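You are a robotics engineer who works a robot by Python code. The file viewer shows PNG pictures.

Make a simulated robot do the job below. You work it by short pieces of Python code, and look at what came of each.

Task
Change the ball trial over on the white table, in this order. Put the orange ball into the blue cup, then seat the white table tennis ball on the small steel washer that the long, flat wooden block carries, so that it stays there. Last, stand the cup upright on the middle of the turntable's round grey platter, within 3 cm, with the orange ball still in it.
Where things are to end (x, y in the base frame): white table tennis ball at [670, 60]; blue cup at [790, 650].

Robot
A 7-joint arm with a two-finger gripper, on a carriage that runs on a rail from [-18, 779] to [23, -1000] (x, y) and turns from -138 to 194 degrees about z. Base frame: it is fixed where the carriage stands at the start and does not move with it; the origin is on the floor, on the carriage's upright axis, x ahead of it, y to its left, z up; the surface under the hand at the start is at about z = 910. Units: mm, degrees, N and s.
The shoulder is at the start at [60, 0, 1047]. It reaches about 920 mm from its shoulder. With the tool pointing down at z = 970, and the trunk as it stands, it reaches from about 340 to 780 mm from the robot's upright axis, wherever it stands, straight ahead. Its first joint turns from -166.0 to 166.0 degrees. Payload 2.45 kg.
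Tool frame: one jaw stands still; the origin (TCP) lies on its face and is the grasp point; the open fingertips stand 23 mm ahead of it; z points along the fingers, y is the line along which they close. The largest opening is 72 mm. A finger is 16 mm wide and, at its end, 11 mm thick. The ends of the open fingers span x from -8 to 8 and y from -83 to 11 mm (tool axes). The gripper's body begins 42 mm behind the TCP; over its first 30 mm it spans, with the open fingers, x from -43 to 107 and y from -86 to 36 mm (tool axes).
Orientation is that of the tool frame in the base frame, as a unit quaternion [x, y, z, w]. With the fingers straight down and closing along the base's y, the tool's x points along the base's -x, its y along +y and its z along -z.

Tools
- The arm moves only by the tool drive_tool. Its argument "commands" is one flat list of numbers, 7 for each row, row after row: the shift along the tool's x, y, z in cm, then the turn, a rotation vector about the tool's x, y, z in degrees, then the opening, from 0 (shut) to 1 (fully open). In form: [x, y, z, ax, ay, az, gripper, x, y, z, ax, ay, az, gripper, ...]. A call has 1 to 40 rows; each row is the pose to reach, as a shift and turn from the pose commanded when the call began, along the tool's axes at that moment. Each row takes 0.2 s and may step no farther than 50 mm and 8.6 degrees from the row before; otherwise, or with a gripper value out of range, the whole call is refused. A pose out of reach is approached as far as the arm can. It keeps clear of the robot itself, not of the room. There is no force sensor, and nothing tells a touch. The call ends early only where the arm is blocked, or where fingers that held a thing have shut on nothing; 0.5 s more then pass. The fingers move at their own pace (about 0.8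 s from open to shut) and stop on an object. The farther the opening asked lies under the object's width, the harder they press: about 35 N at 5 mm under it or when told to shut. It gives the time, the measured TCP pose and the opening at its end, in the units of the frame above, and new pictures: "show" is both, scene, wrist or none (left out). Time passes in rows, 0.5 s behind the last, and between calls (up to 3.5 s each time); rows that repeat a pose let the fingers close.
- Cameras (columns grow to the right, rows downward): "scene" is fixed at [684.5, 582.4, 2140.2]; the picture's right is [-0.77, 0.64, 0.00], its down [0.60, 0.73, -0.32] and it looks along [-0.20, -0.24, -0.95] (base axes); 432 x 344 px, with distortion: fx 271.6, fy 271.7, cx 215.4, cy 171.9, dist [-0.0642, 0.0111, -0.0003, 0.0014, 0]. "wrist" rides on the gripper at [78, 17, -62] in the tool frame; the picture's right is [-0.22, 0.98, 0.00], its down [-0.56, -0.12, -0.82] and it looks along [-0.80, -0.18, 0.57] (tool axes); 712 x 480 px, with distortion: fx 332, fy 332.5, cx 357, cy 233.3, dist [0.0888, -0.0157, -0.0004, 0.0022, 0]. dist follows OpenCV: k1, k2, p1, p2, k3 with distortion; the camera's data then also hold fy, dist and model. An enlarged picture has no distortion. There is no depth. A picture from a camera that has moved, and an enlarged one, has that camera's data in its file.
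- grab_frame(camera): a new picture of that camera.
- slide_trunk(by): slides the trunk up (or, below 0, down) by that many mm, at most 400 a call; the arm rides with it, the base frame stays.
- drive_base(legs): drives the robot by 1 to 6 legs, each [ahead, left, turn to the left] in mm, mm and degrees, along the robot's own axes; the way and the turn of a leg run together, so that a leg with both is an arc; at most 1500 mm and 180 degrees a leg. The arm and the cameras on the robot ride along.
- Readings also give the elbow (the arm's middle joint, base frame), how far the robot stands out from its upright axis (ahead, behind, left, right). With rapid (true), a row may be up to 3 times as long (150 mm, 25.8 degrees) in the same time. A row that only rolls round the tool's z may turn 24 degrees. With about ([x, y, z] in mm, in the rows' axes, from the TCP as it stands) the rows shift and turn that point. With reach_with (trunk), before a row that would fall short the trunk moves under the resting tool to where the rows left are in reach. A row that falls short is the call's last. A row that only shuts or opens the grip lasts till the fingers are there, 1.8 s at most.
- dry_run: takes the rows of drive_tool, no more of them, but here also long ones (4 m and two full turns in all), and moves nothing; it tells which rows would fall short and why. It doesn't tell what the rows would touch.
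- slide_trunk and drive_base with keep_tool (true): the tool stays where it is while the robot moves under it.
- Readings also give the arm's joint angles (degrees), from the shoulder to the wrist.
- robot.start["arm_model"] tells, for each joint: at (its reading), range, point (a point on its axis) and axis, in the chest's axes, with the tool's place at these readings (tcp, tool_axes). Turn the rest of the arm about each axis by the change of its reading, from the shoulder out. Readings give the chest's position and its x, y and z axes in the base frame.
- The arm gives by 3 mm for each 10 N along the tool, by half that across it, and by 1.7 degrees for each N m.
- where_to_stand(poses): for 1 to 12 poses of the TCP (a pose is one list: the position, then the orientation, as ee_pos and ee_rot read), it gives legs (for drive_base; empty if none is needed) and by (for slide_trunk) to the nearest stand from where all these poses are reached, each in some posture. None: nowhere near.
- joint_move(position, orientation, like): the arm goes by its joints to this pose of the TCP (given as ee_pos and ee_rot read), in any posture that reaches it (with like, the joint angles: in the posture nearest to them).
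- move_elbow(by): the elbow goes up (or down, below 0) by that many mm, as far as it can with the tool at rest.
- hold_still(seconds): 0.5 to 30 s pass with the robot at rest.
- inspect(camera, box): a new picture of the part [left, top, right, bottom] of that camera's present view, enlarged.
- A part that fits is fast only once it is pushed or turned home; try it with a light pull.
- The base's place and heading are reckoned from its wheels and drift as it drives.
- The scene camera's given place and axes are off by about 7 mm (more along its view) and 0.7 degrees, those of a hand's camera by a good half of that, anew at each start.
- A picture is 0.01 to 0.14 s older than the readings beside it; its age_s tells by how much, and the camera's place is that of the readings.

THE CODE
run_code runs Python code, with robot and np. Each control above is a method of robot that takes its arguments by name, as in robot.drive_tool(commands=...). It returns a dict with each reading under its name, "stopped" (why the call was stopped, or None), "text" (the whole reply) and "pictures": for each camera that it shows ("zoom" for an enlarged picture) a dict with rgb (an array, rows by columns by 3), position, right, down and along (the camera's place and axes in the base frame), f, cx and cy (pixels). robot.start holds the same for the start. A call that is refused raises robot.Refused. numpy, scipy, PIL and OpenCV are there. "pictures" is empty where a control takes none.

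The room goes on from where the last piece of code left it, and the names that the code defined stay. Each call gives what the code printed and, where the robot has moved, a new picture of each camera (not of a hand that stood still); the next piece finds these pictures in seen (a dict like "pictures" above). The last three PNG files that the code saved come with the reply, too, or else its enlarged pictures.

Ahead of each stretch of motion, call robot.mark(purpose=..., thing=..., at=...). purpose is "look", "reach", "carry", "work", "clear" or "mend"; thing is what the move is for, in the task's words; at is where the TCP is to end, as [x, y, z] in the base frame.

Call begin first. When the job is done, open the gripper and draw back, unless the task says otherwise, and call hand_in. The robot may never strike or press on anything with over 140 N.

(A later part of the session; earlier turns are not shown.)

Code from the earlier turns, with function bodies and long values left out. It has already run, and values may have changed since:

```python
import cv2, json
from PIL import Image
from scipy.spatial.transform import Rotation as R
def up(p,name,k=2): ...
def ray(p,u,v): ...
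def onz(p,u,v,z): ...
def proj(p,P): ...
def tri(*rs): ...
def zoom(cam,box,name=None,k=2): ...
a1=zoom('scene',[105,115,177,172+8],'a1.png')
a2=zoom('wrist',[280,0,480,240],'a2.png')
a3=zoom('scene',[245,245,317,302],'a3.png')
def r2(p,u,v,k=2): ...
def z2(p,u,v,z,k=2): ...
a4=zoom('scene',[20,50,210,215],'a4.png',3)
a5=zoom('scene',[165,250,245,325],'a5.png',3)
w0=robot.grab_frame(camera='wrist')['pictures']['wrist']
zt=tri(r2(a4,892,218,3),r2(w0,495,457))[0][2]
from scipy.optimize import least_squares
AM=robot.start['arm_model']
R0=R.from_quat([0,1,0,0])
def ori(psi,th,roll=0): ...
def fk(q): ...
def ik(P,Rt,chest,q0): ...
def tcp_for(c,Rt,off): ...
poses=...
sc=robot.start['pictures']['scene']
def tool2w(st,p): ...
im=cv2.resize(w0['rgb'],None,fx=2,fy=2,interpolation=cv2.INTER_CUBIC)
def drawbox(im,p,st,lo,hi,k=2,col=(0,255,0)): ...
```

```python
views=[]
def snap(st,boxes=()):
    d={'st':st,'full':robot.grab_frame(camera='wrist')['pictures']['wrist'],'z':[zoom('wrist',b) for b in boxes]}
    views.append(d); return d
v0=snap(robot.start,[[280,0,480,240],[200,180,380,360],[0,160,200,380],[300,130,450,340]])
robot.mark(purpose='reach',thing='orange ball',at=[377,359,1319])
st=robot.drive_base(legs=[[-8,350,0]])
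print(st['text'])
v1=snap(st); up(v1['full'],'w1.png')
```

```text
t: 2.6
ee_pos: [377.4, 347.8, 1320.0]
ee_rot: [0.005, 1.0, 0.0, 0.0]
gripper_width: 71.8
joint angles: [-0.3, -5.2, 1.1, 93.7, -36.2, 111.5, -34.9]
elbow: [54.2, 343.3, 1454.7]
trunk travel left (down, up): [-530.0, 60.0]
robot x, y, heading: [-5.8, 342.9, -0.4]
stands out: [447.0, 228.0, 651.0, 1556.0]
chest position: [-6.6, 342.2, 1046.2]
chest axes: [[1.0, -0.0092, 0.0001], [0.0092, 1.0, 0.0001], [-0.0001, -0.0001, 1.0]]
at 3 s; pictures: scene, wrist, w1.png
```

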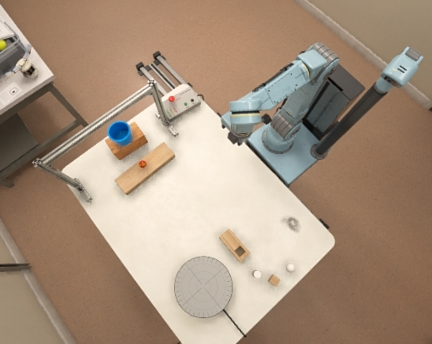

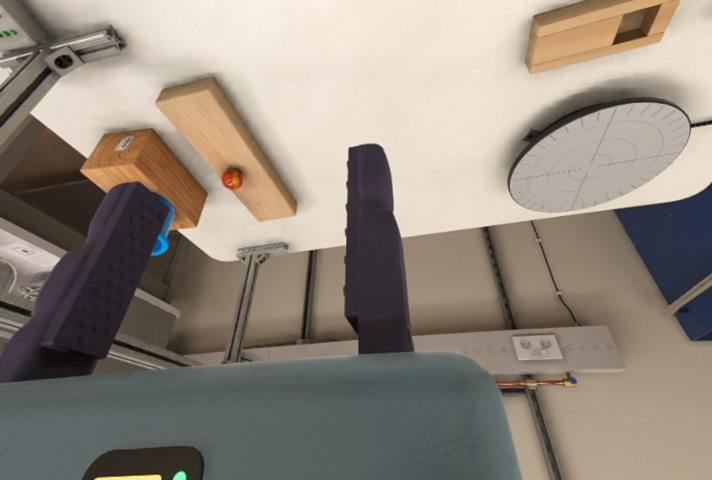

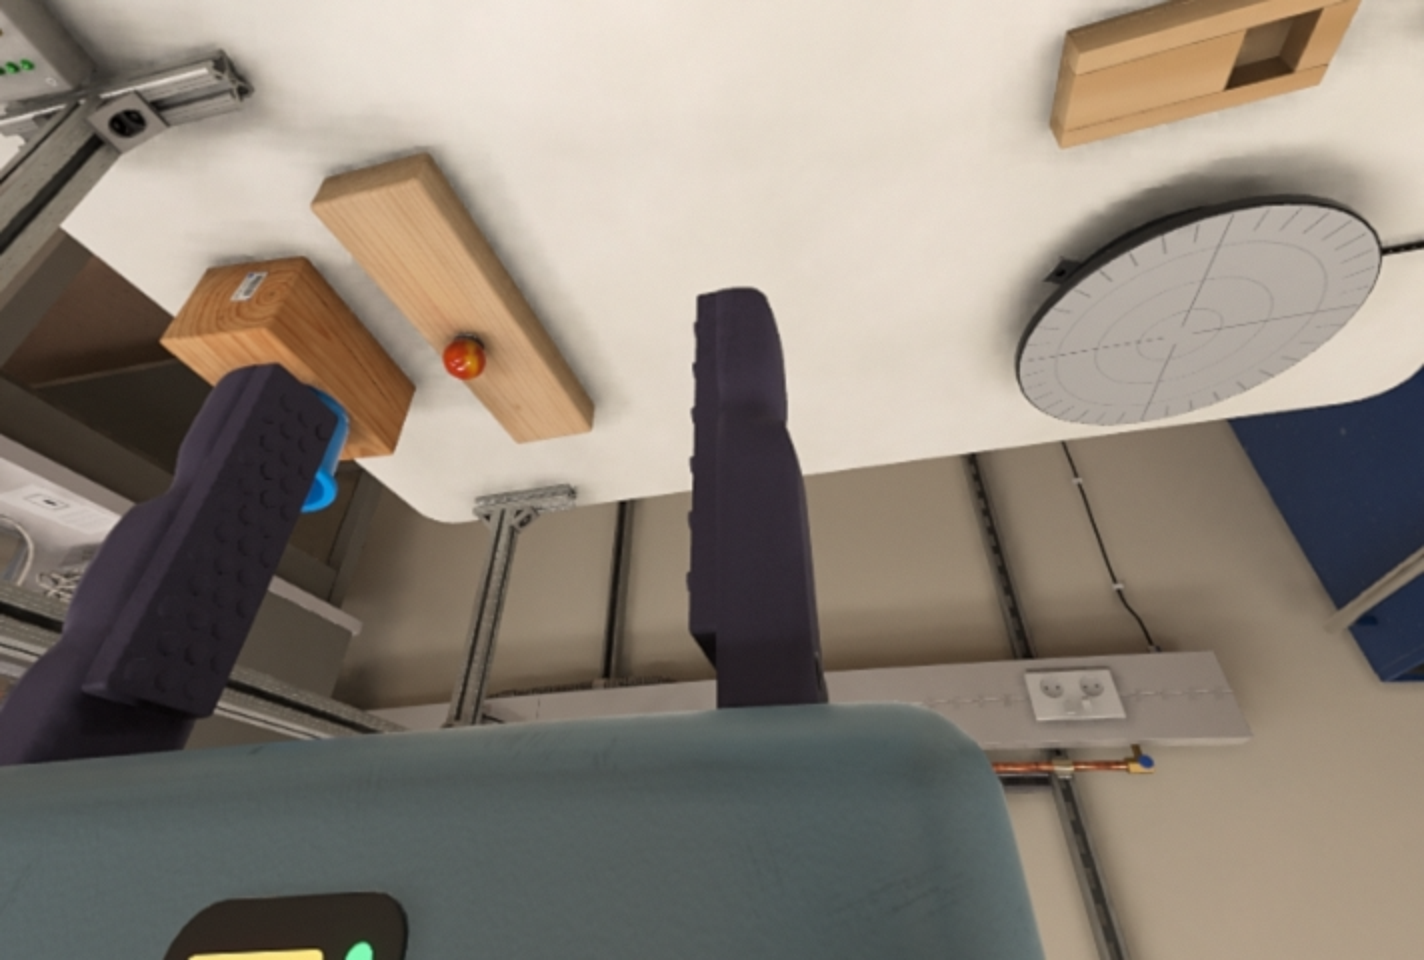

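```python
c1=zoom('wrist',[70,60,310,260],'c1.png')
c2=zoom('wrist',[490,0,712,230],'c2.png')
c3=zoom('scene',[165,225,265,325],'c3.png',3)
w1=v1['full']
print('ball',tri(r2(w1,464,358),r2(a2,904,561)))
print('long top near +y',tri(r2(w1,419,175),r2(a2,1030,97)))
print('long bot near +y',tri(r2(w1,429,153),r2(a2,1014,50)))
print('long top near -y',tri(r2(w1,311,206),r2(a2,742,180)))
print('long top far -y',tri(r2(w1,517,443),r2(a2,853,784)))
print('long top far +y',tri(r2(w1,591,431),r2(a2,1042,753)))
print('short top near +y',tri(r2(w1,270,328),r2(a2,582,473)))
print('short bot near +y',tri(r2(w1,304,257),r2(a2,585,325)))
for z in (940,950,960,970): print(z2(w1,1184,334,z))
```

```text
ball (array([666.26,  54.17, 966.91]), [0.9351054415837482, 0.9351054415838351])
long top near +y (array([520.17, 101.48, 942.4 ]), [1.5081620832260092, 1.5081620832258127])
long bot near +y (array([520.2 , 101.49, 913.75]), [0.6889550576321579, 0.6889550576323584])
long top near -y (array([524.04,  14.9 , 945.95]), [1.1948442274307072, 1.194844227430821])
long top far -y (array([814.64,  24.96, 945.56]), [0.7400452376647038, 0.7400452376647064])
long top far +y (array([810.68, 111.6 , 946.9 ]), [0.5160865690125644, 0.5160865690126909])
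short top near +y (array([581.44, -49.06, 995.59]), [0.8939811458284501, 0.8939811458283298])
short bot near +y (array([578.29, -48.44, 915.51]), [0.7112403855574458, 0.7112403855576076])
[809.11 666.53 940.  ]
[797.55 659.7  950.  ]
[785.98 652.86 960.  ]
[774.42 646.03 970.  ]
at 3 s; pictures: c1.png, c2.png, c3.png
```

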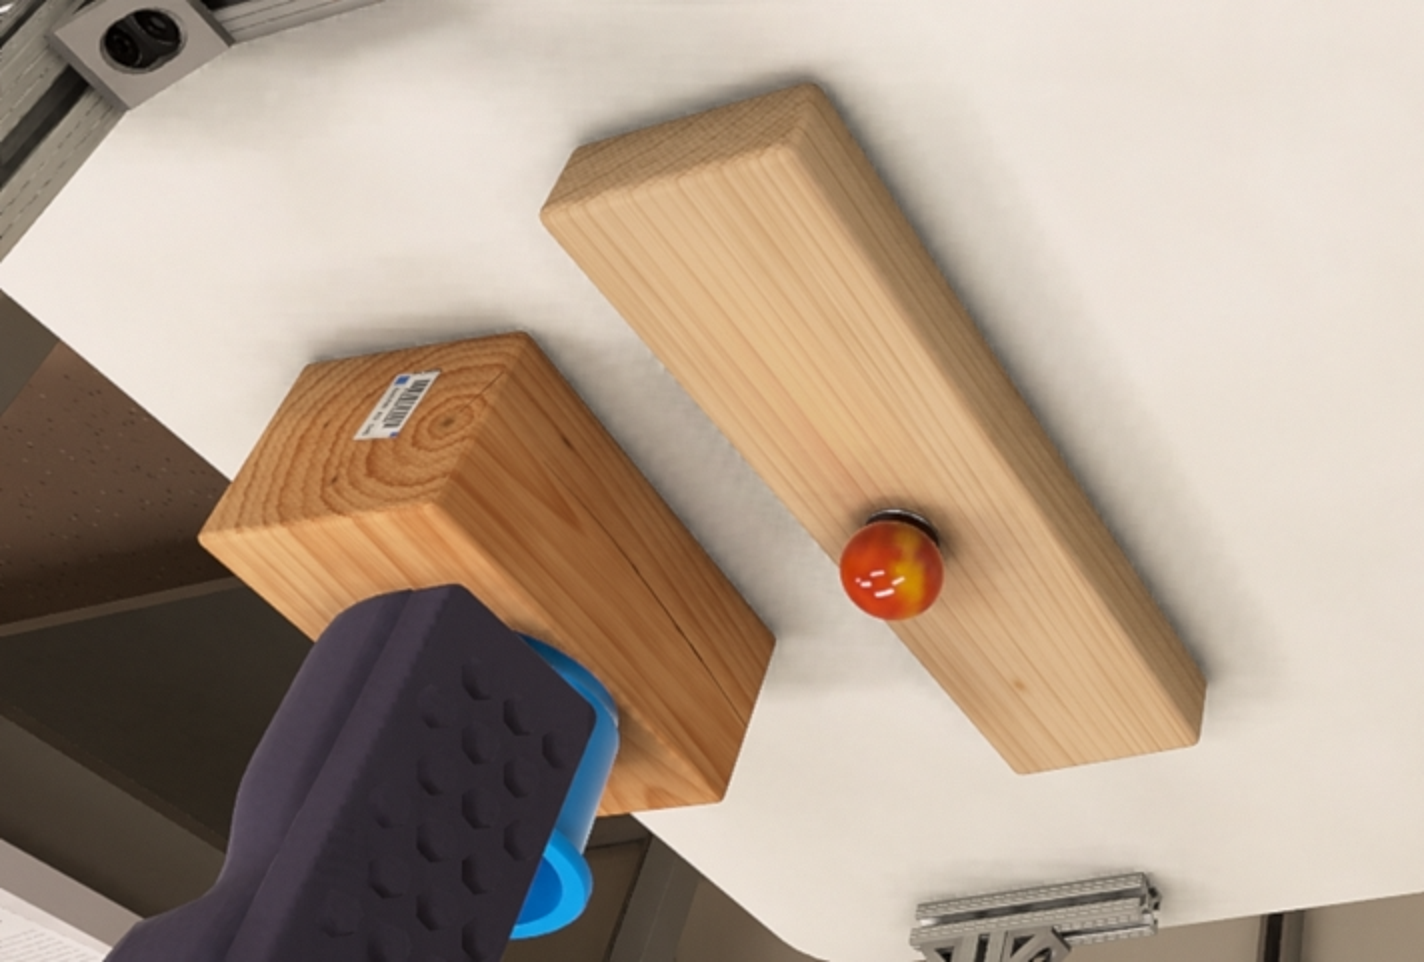

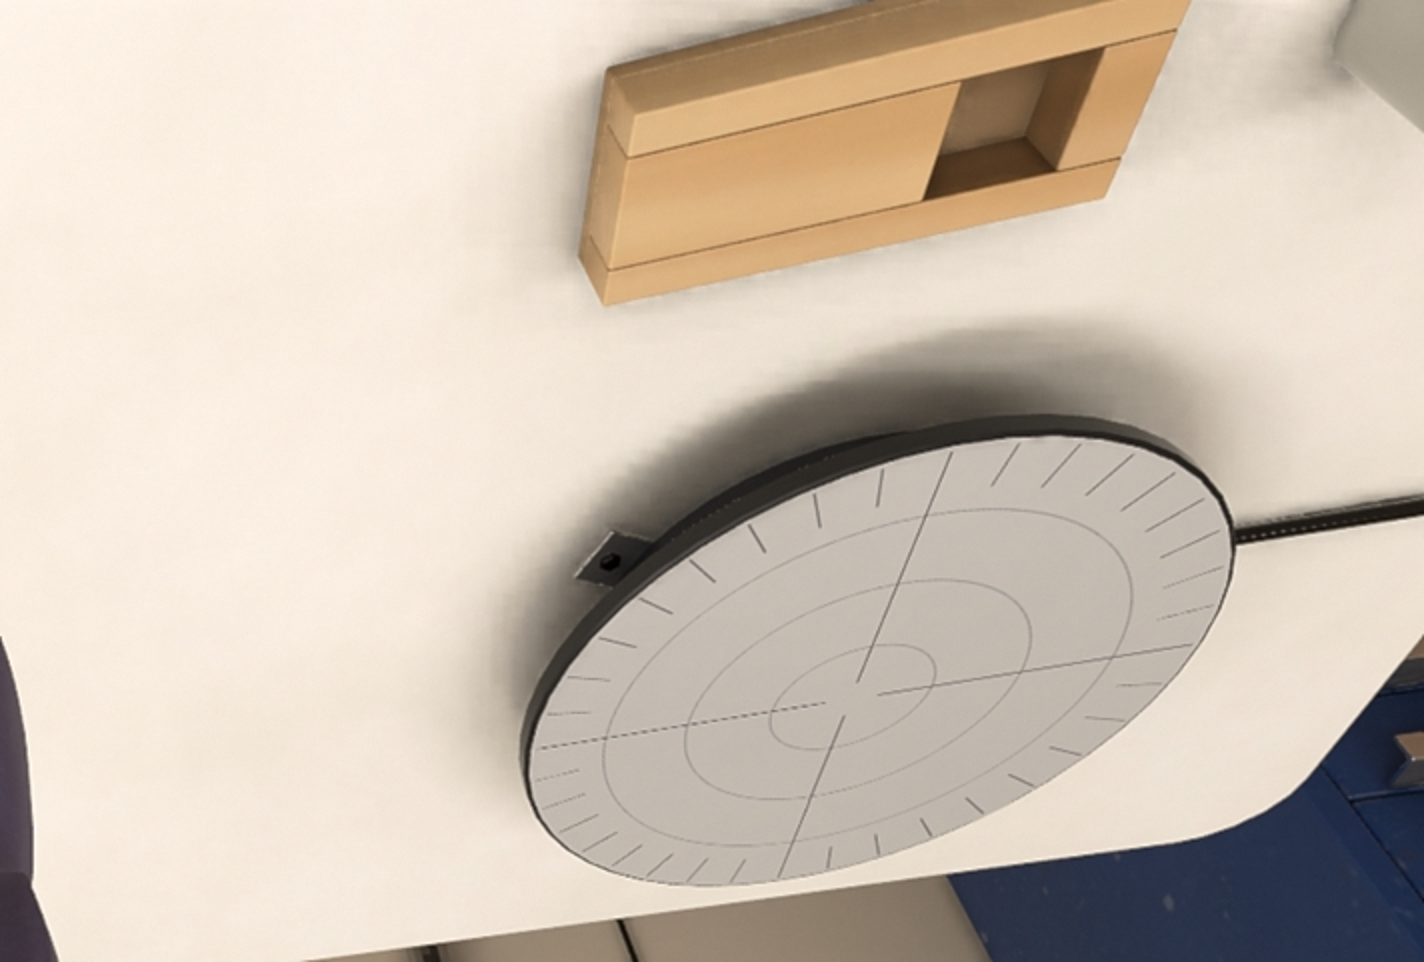

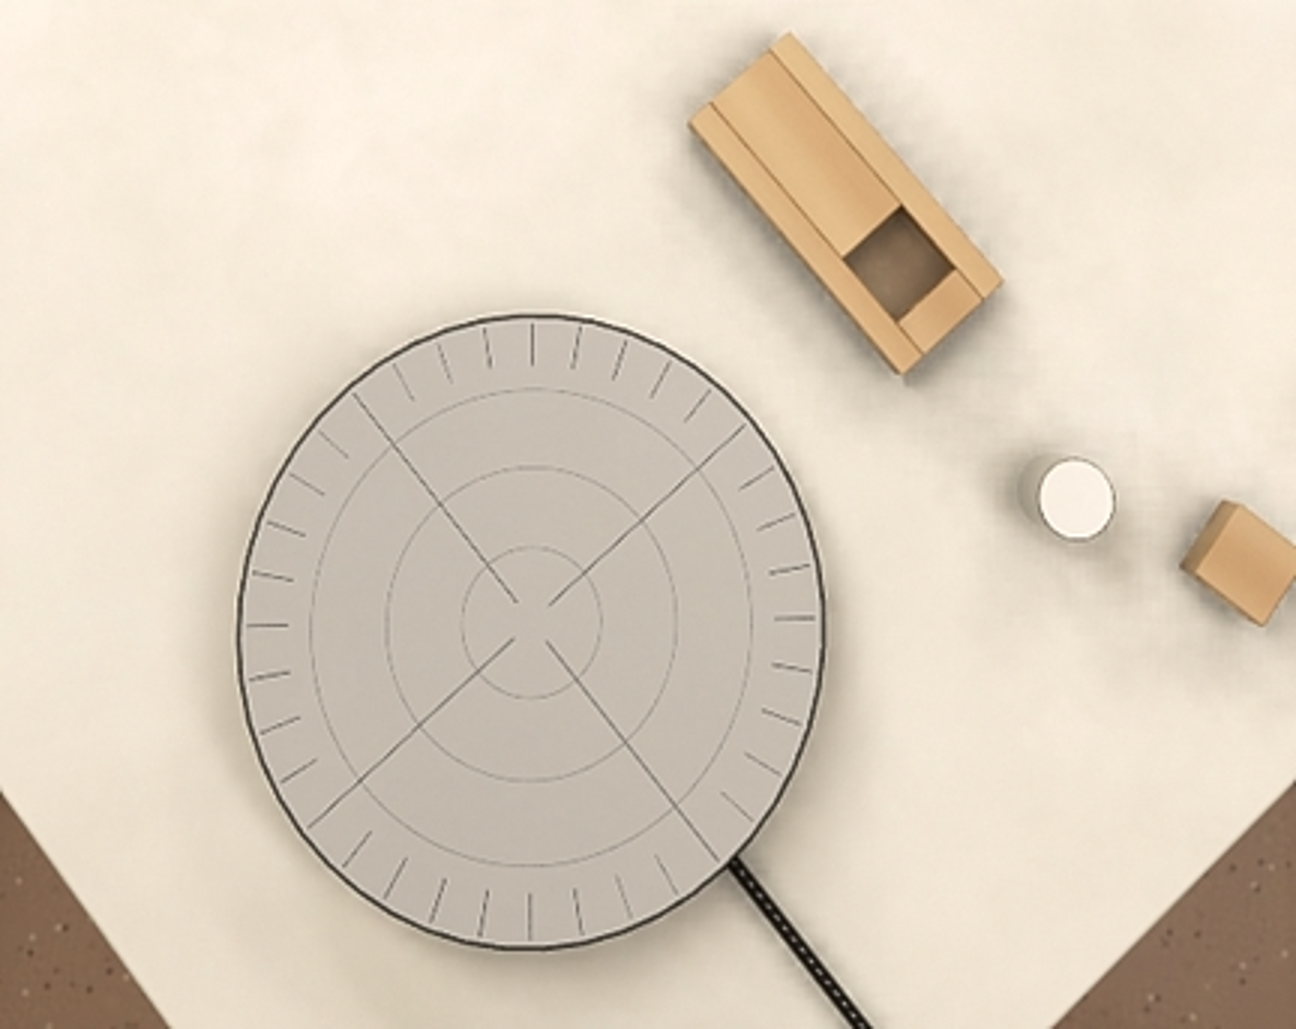

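```python
from scipy.spatial.transform import Slerp
def pose(st): return np.array(st['ee_pos'],float),R.from_quat(st['ee_rot'])
def make_path(P0,Ra,wps,blend=40,v=42,w=7.0,acc=14,g0=None):
    """wps: list of (P,R,g). Blended polyline, smooth speed profile; v mm/row, w deg/row, acc mm/row^2"""
    Ps=[np.array(P0,float)]+[np.array(x[0],float) for x in wps];Rs=[Ra]+[x[1] for x in wps];Gs=[g0]+[x[2] for x in wps]
    L=[max(np.linalg.norm(Ps[i+1]-Ps[i]),np.degrees((Rs[i+1]*Rs[i].inv()).magnitude())*v/w,1e-3) for i in range(len(wps))]
    S=np.r_[0,np.cumsum(L)]
    Q=np.array([r.as_quat() for r in Rs])
    for i in range(1,len(Q)):
        if Q[i]@Q[i-1]<0:Q[i]*=-1
    sl=Slerp(S,R.from_quat(Q))
    def lin(s):
        s=min(max(s,0),S[-1]);q=sl([s]).as_quat()[0];i=min(np.searchsorted(S,s),len(S)-1)
        if q@Q[i]<0:q=-q
        return np.r_[[np.interp(s,S,[p[k] for p in Ps]) for k in range(3)],q,np.interp(s,S,Gs)]
    def at(s):
        for i in range(1,len(S)-1):
            b=min(blend[i-1] if hasattr(blend,'__len__') else blend,L[i-1]*(.5 if i>1 else .9),L[i]*(.5 if i<len(S)-2 else .9))
            if abs(s-S[i])<b:
                t=(s-S[i]+b)/(2*b);return (1-t)**2*lin(S[i]-b)+2*t*(1-t)*lin(S[i])+t*t*lin(S[i]+b)
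        return lin(s)
    D=S[-1];vp=min(v,np.sqrt(D*acc));ta=vp/acc;T=D/vp+ta;n=max(1,int(np.ceil(T)))
    out=[]
    for i in range(1,n+1):
        t=T*i/n
        s=.5*acc*t*t if t<ta else (D-.5*acc*(T-t)**2 if t>T-ta else vp*(t-ta/2))
        x=at(s);out.append((x[:3],R.from_quat(x[3:7]),float(np.clip(x[7],0,1))))
    return out
def to_rows(P0,Ra,path):
    rows=[]
    for P,Rt,g in path: rows+=list(Ra.inv().apply(P-P0)/10)+list(np.degrees((Ra.inv()*Rt).as_rotvec()))+[g]
    return [float(x) for x in rows]
G=1.0
def plan(wps,**k):
    P0,Ra=pose(st);return make_path(P0,Ra,wps,g0=G,**k)
def dry(path): print(len(path),robot.dry_run(commands=to_rows(*pose(st),path))['text'])
def run(path):
    global st,G
    st=robot.drive_tool(commands=to_rows(*pose(st),path));G=path[-1][2]
    P,Rt=pose(st)
    print(st['text']);print('stopped',st['stopped'],'err',P-path[-1][0],np.degrees((Rt*path[-1][1].inv()).as_rotvec()))
Ro=ori(-55,20)
ballO=np.array([666.3,54.2,967])
Ppre=tcp_for(ballO,Ro,[0,-30,115])
path=plan([(Ppre-Ro.apply([0,0,90]),ori(-45,17),1),(Ppre,Ro,1)],blend=70)
print(Ppre);dry(path)
```

```text
[ 668.31  103.63 1075.06]
15 every row is in reach
at 3 s; pictures: scene, wrist
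```

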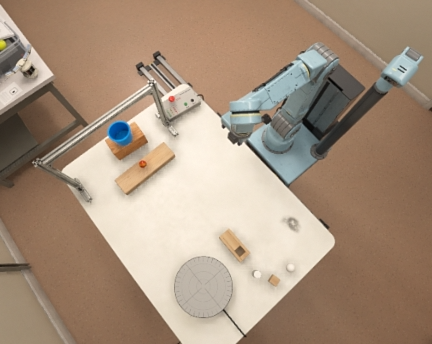

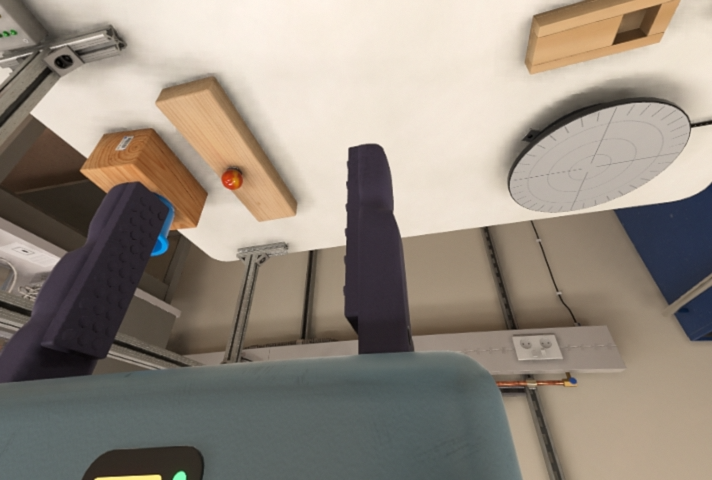

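```python
robot.mark(purpose='reach',thing='orange ball',at=[float(x) for x in tcp_for(ballO,Ro,[0,-21,10])])
run(path)
v2=snap(st); w2=v2['full']; up(w2,'w2.png')
d1=zoom('scene',[60,60,220,220],'d1.png',3)
```

```text
t: 5.9
ee_pos: [665.8, 103.5, 1072.9]
ee_rot: [0.453, 0.875, -0.078, 0.155]
gripper_width: 71.8
joint angles: [9.4, 41.3, -15.0, 71.7, -17.8, 60.1, 19.6]
elbow: [342.0, 278.4, 1327.7]
joints allow a turn about the tool's z of: [240.0, -210.0]
trunk travel left (down, up): [-530.0, 60.0]
robot x, y, heading: [-5.8, 343.4, -0.4]
stands out: [704.0, 228.0, 650.0, 1557.0]
chest position: [-6.5, 342.7, 1046.2]
chest axes: [[1.0, -0.0092, 0.0], [0.0092, 1.0, 0.0], [0.0, 0.0, 1.0]]
stopped None err [-2.51 -0.13 -2.16] [ 0.15 -0.17  0.3 ]
at 6 s; pictures: scene, wrist, w2.png, d1.png
```

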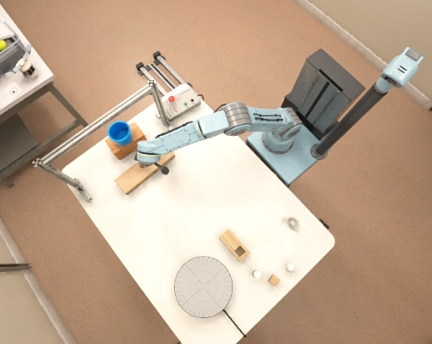

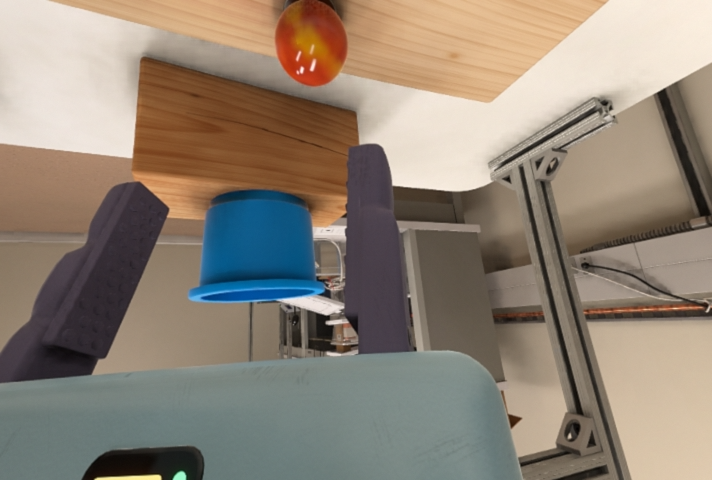

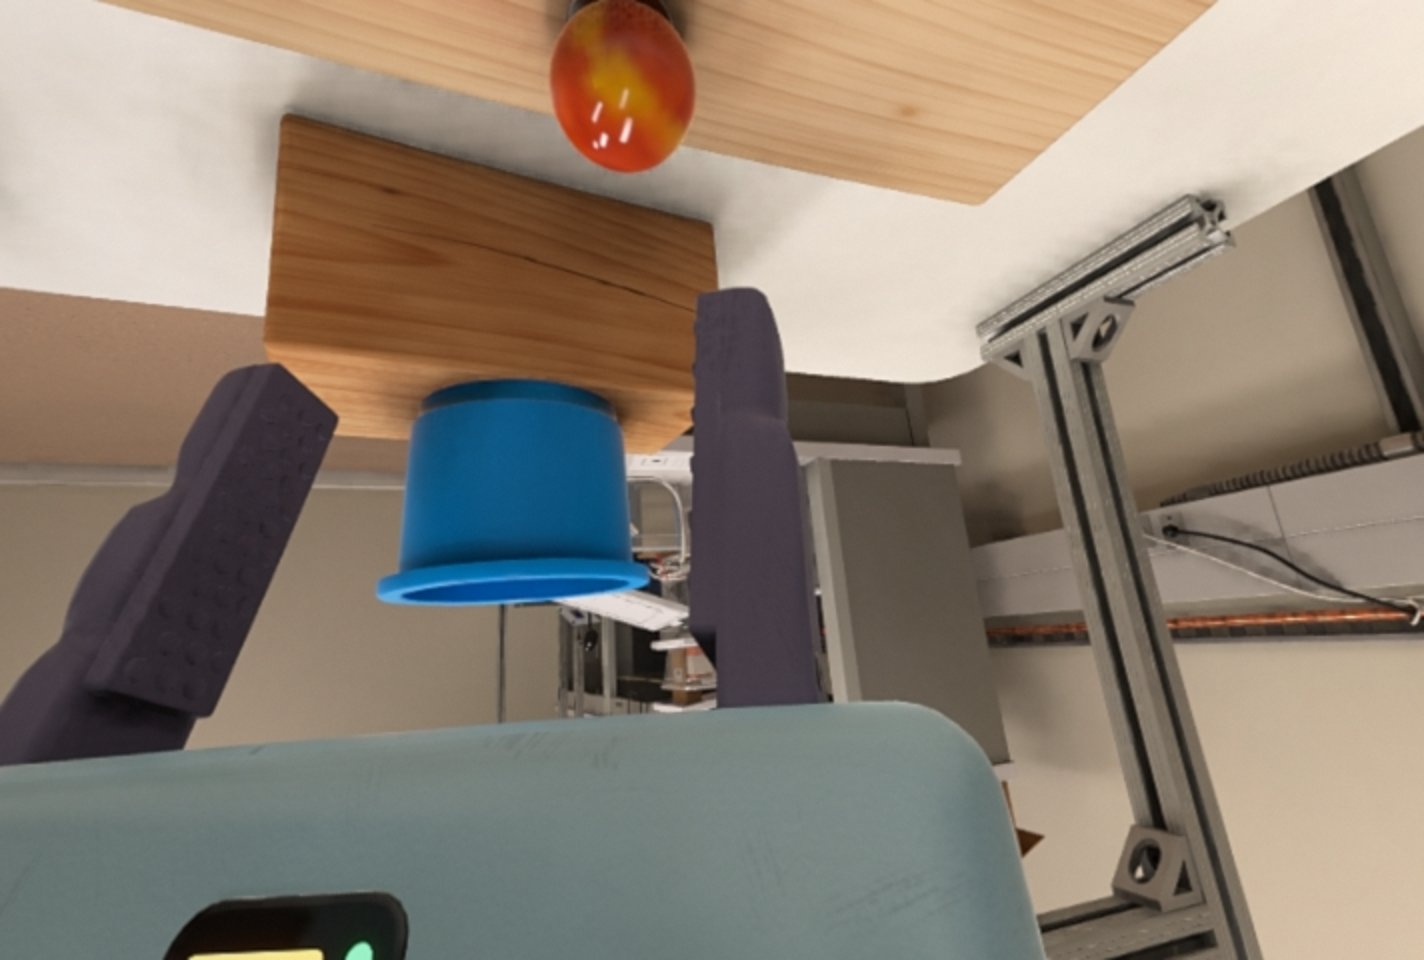

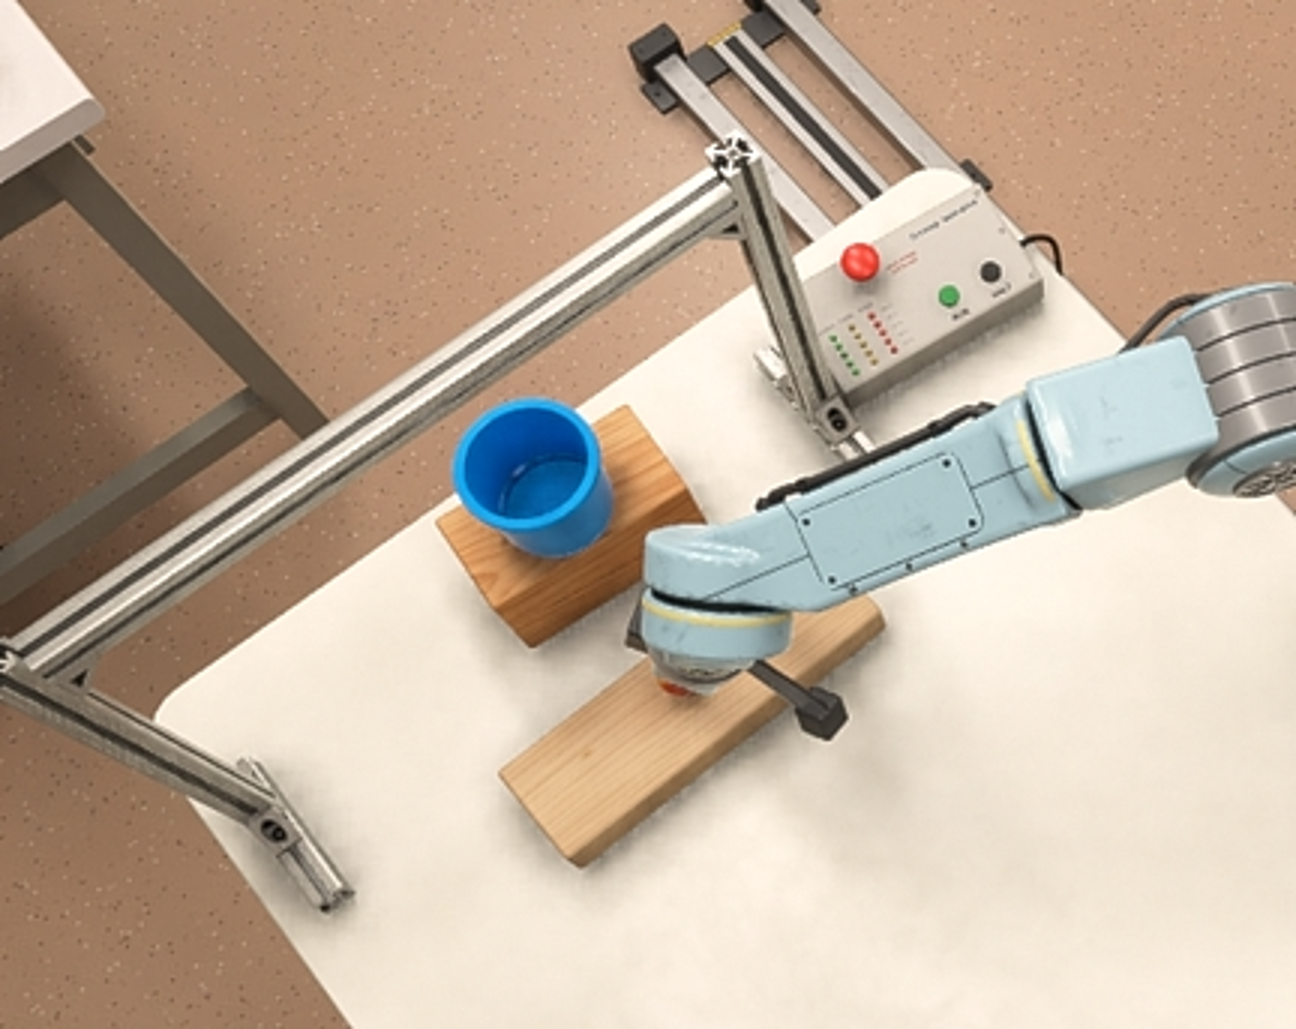

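```python
e1=zoom('wrist',[120,0,420,200],'e1.png')
e2=zoom('wrist',[165,180,355,310],'e2.png')
e3=zoom('wrist',[420,0,712,200],'e3.png')
e4=zoom('wrist',[250,0,380,95])
e5=zoom('wrist',[480,360,660,480])
print('ball',tri(r2(c1,891,570),r2(w2,622,88)),tri(r2(c1,891,570),r2(w2,622,88),r2(a2,904,561)))
print('knot',tri(r2(c1,1019,685),r2(w2,907,111)),tri(r2(c1,1019,685),r2(w2,907,111),r2(a2,913,691)))
```

```text
ball (array([672.4 ,  49.41, 959.28]), [0.8777943033587084, 0.8777943033587841]) (array([669.88,  53.62, 963.8 ]), [1.940111497151368, 1.2876875637578937, 0.8462431351764833])
knot (array([779.09,  40.37, 925.75]), [0.15653597810267667, 0.15653597810262623]) (array([761.07,  55.23, 944.48]), [2.284921422280588, 2.0110598987935444, 0.6322177238710899])
at 6 s; pictures: e1.png, e2.png, e3.png
```

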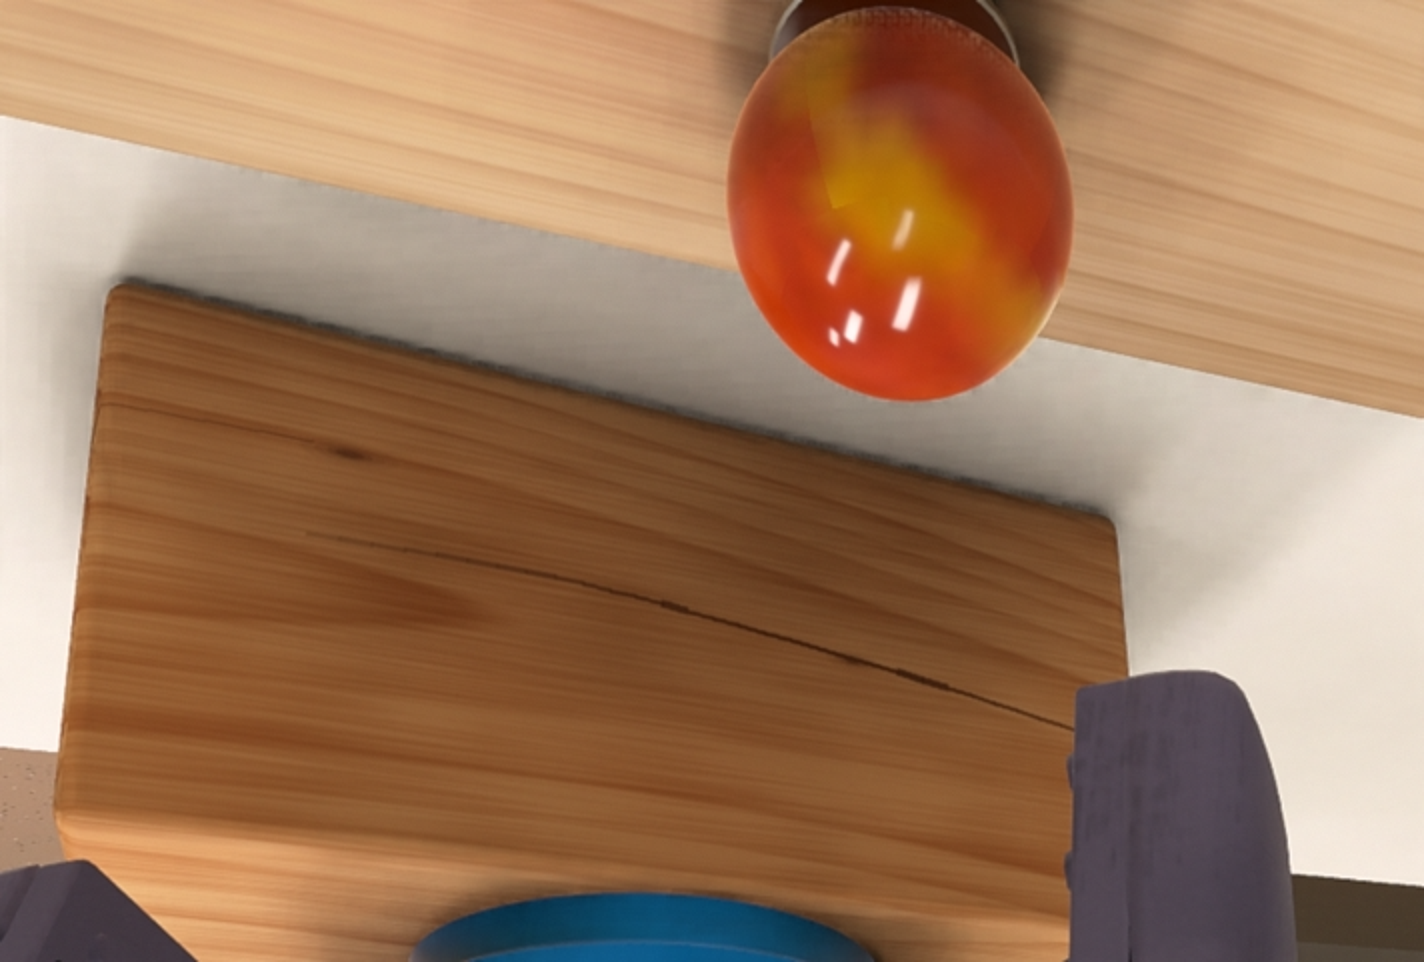

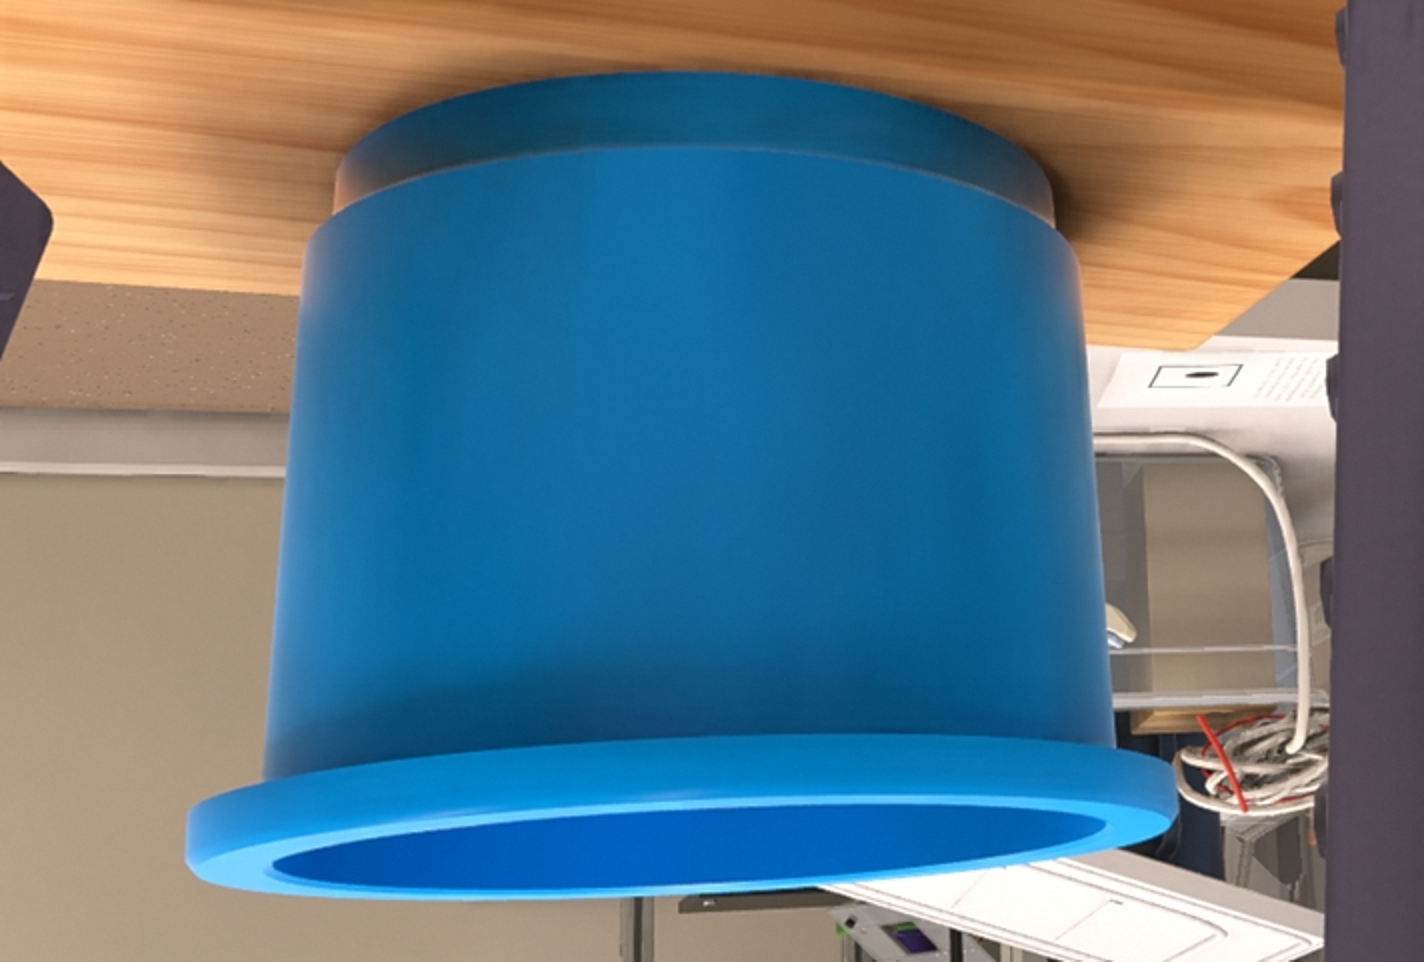

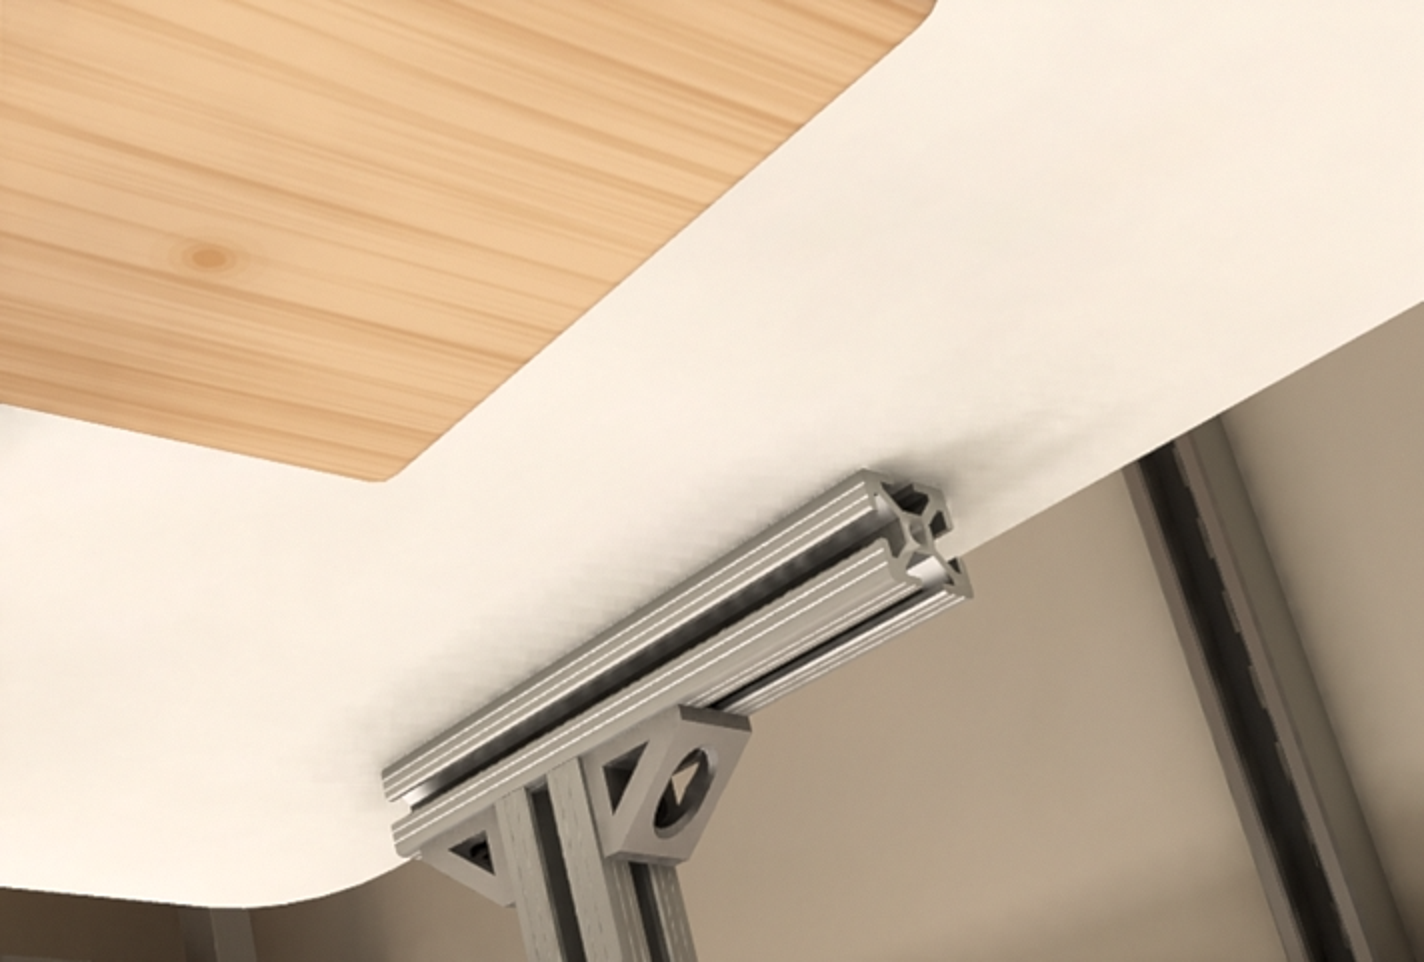

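```python
f1=zoom('wrist',[20,170,200,370],'f1.png')
f2=zoom('wrist',[300,130,450,345],'f2.png')
up(e5,'e5.png')
```

```text
at 6 s; pictures: f1.png, f2.png, e5.png
```

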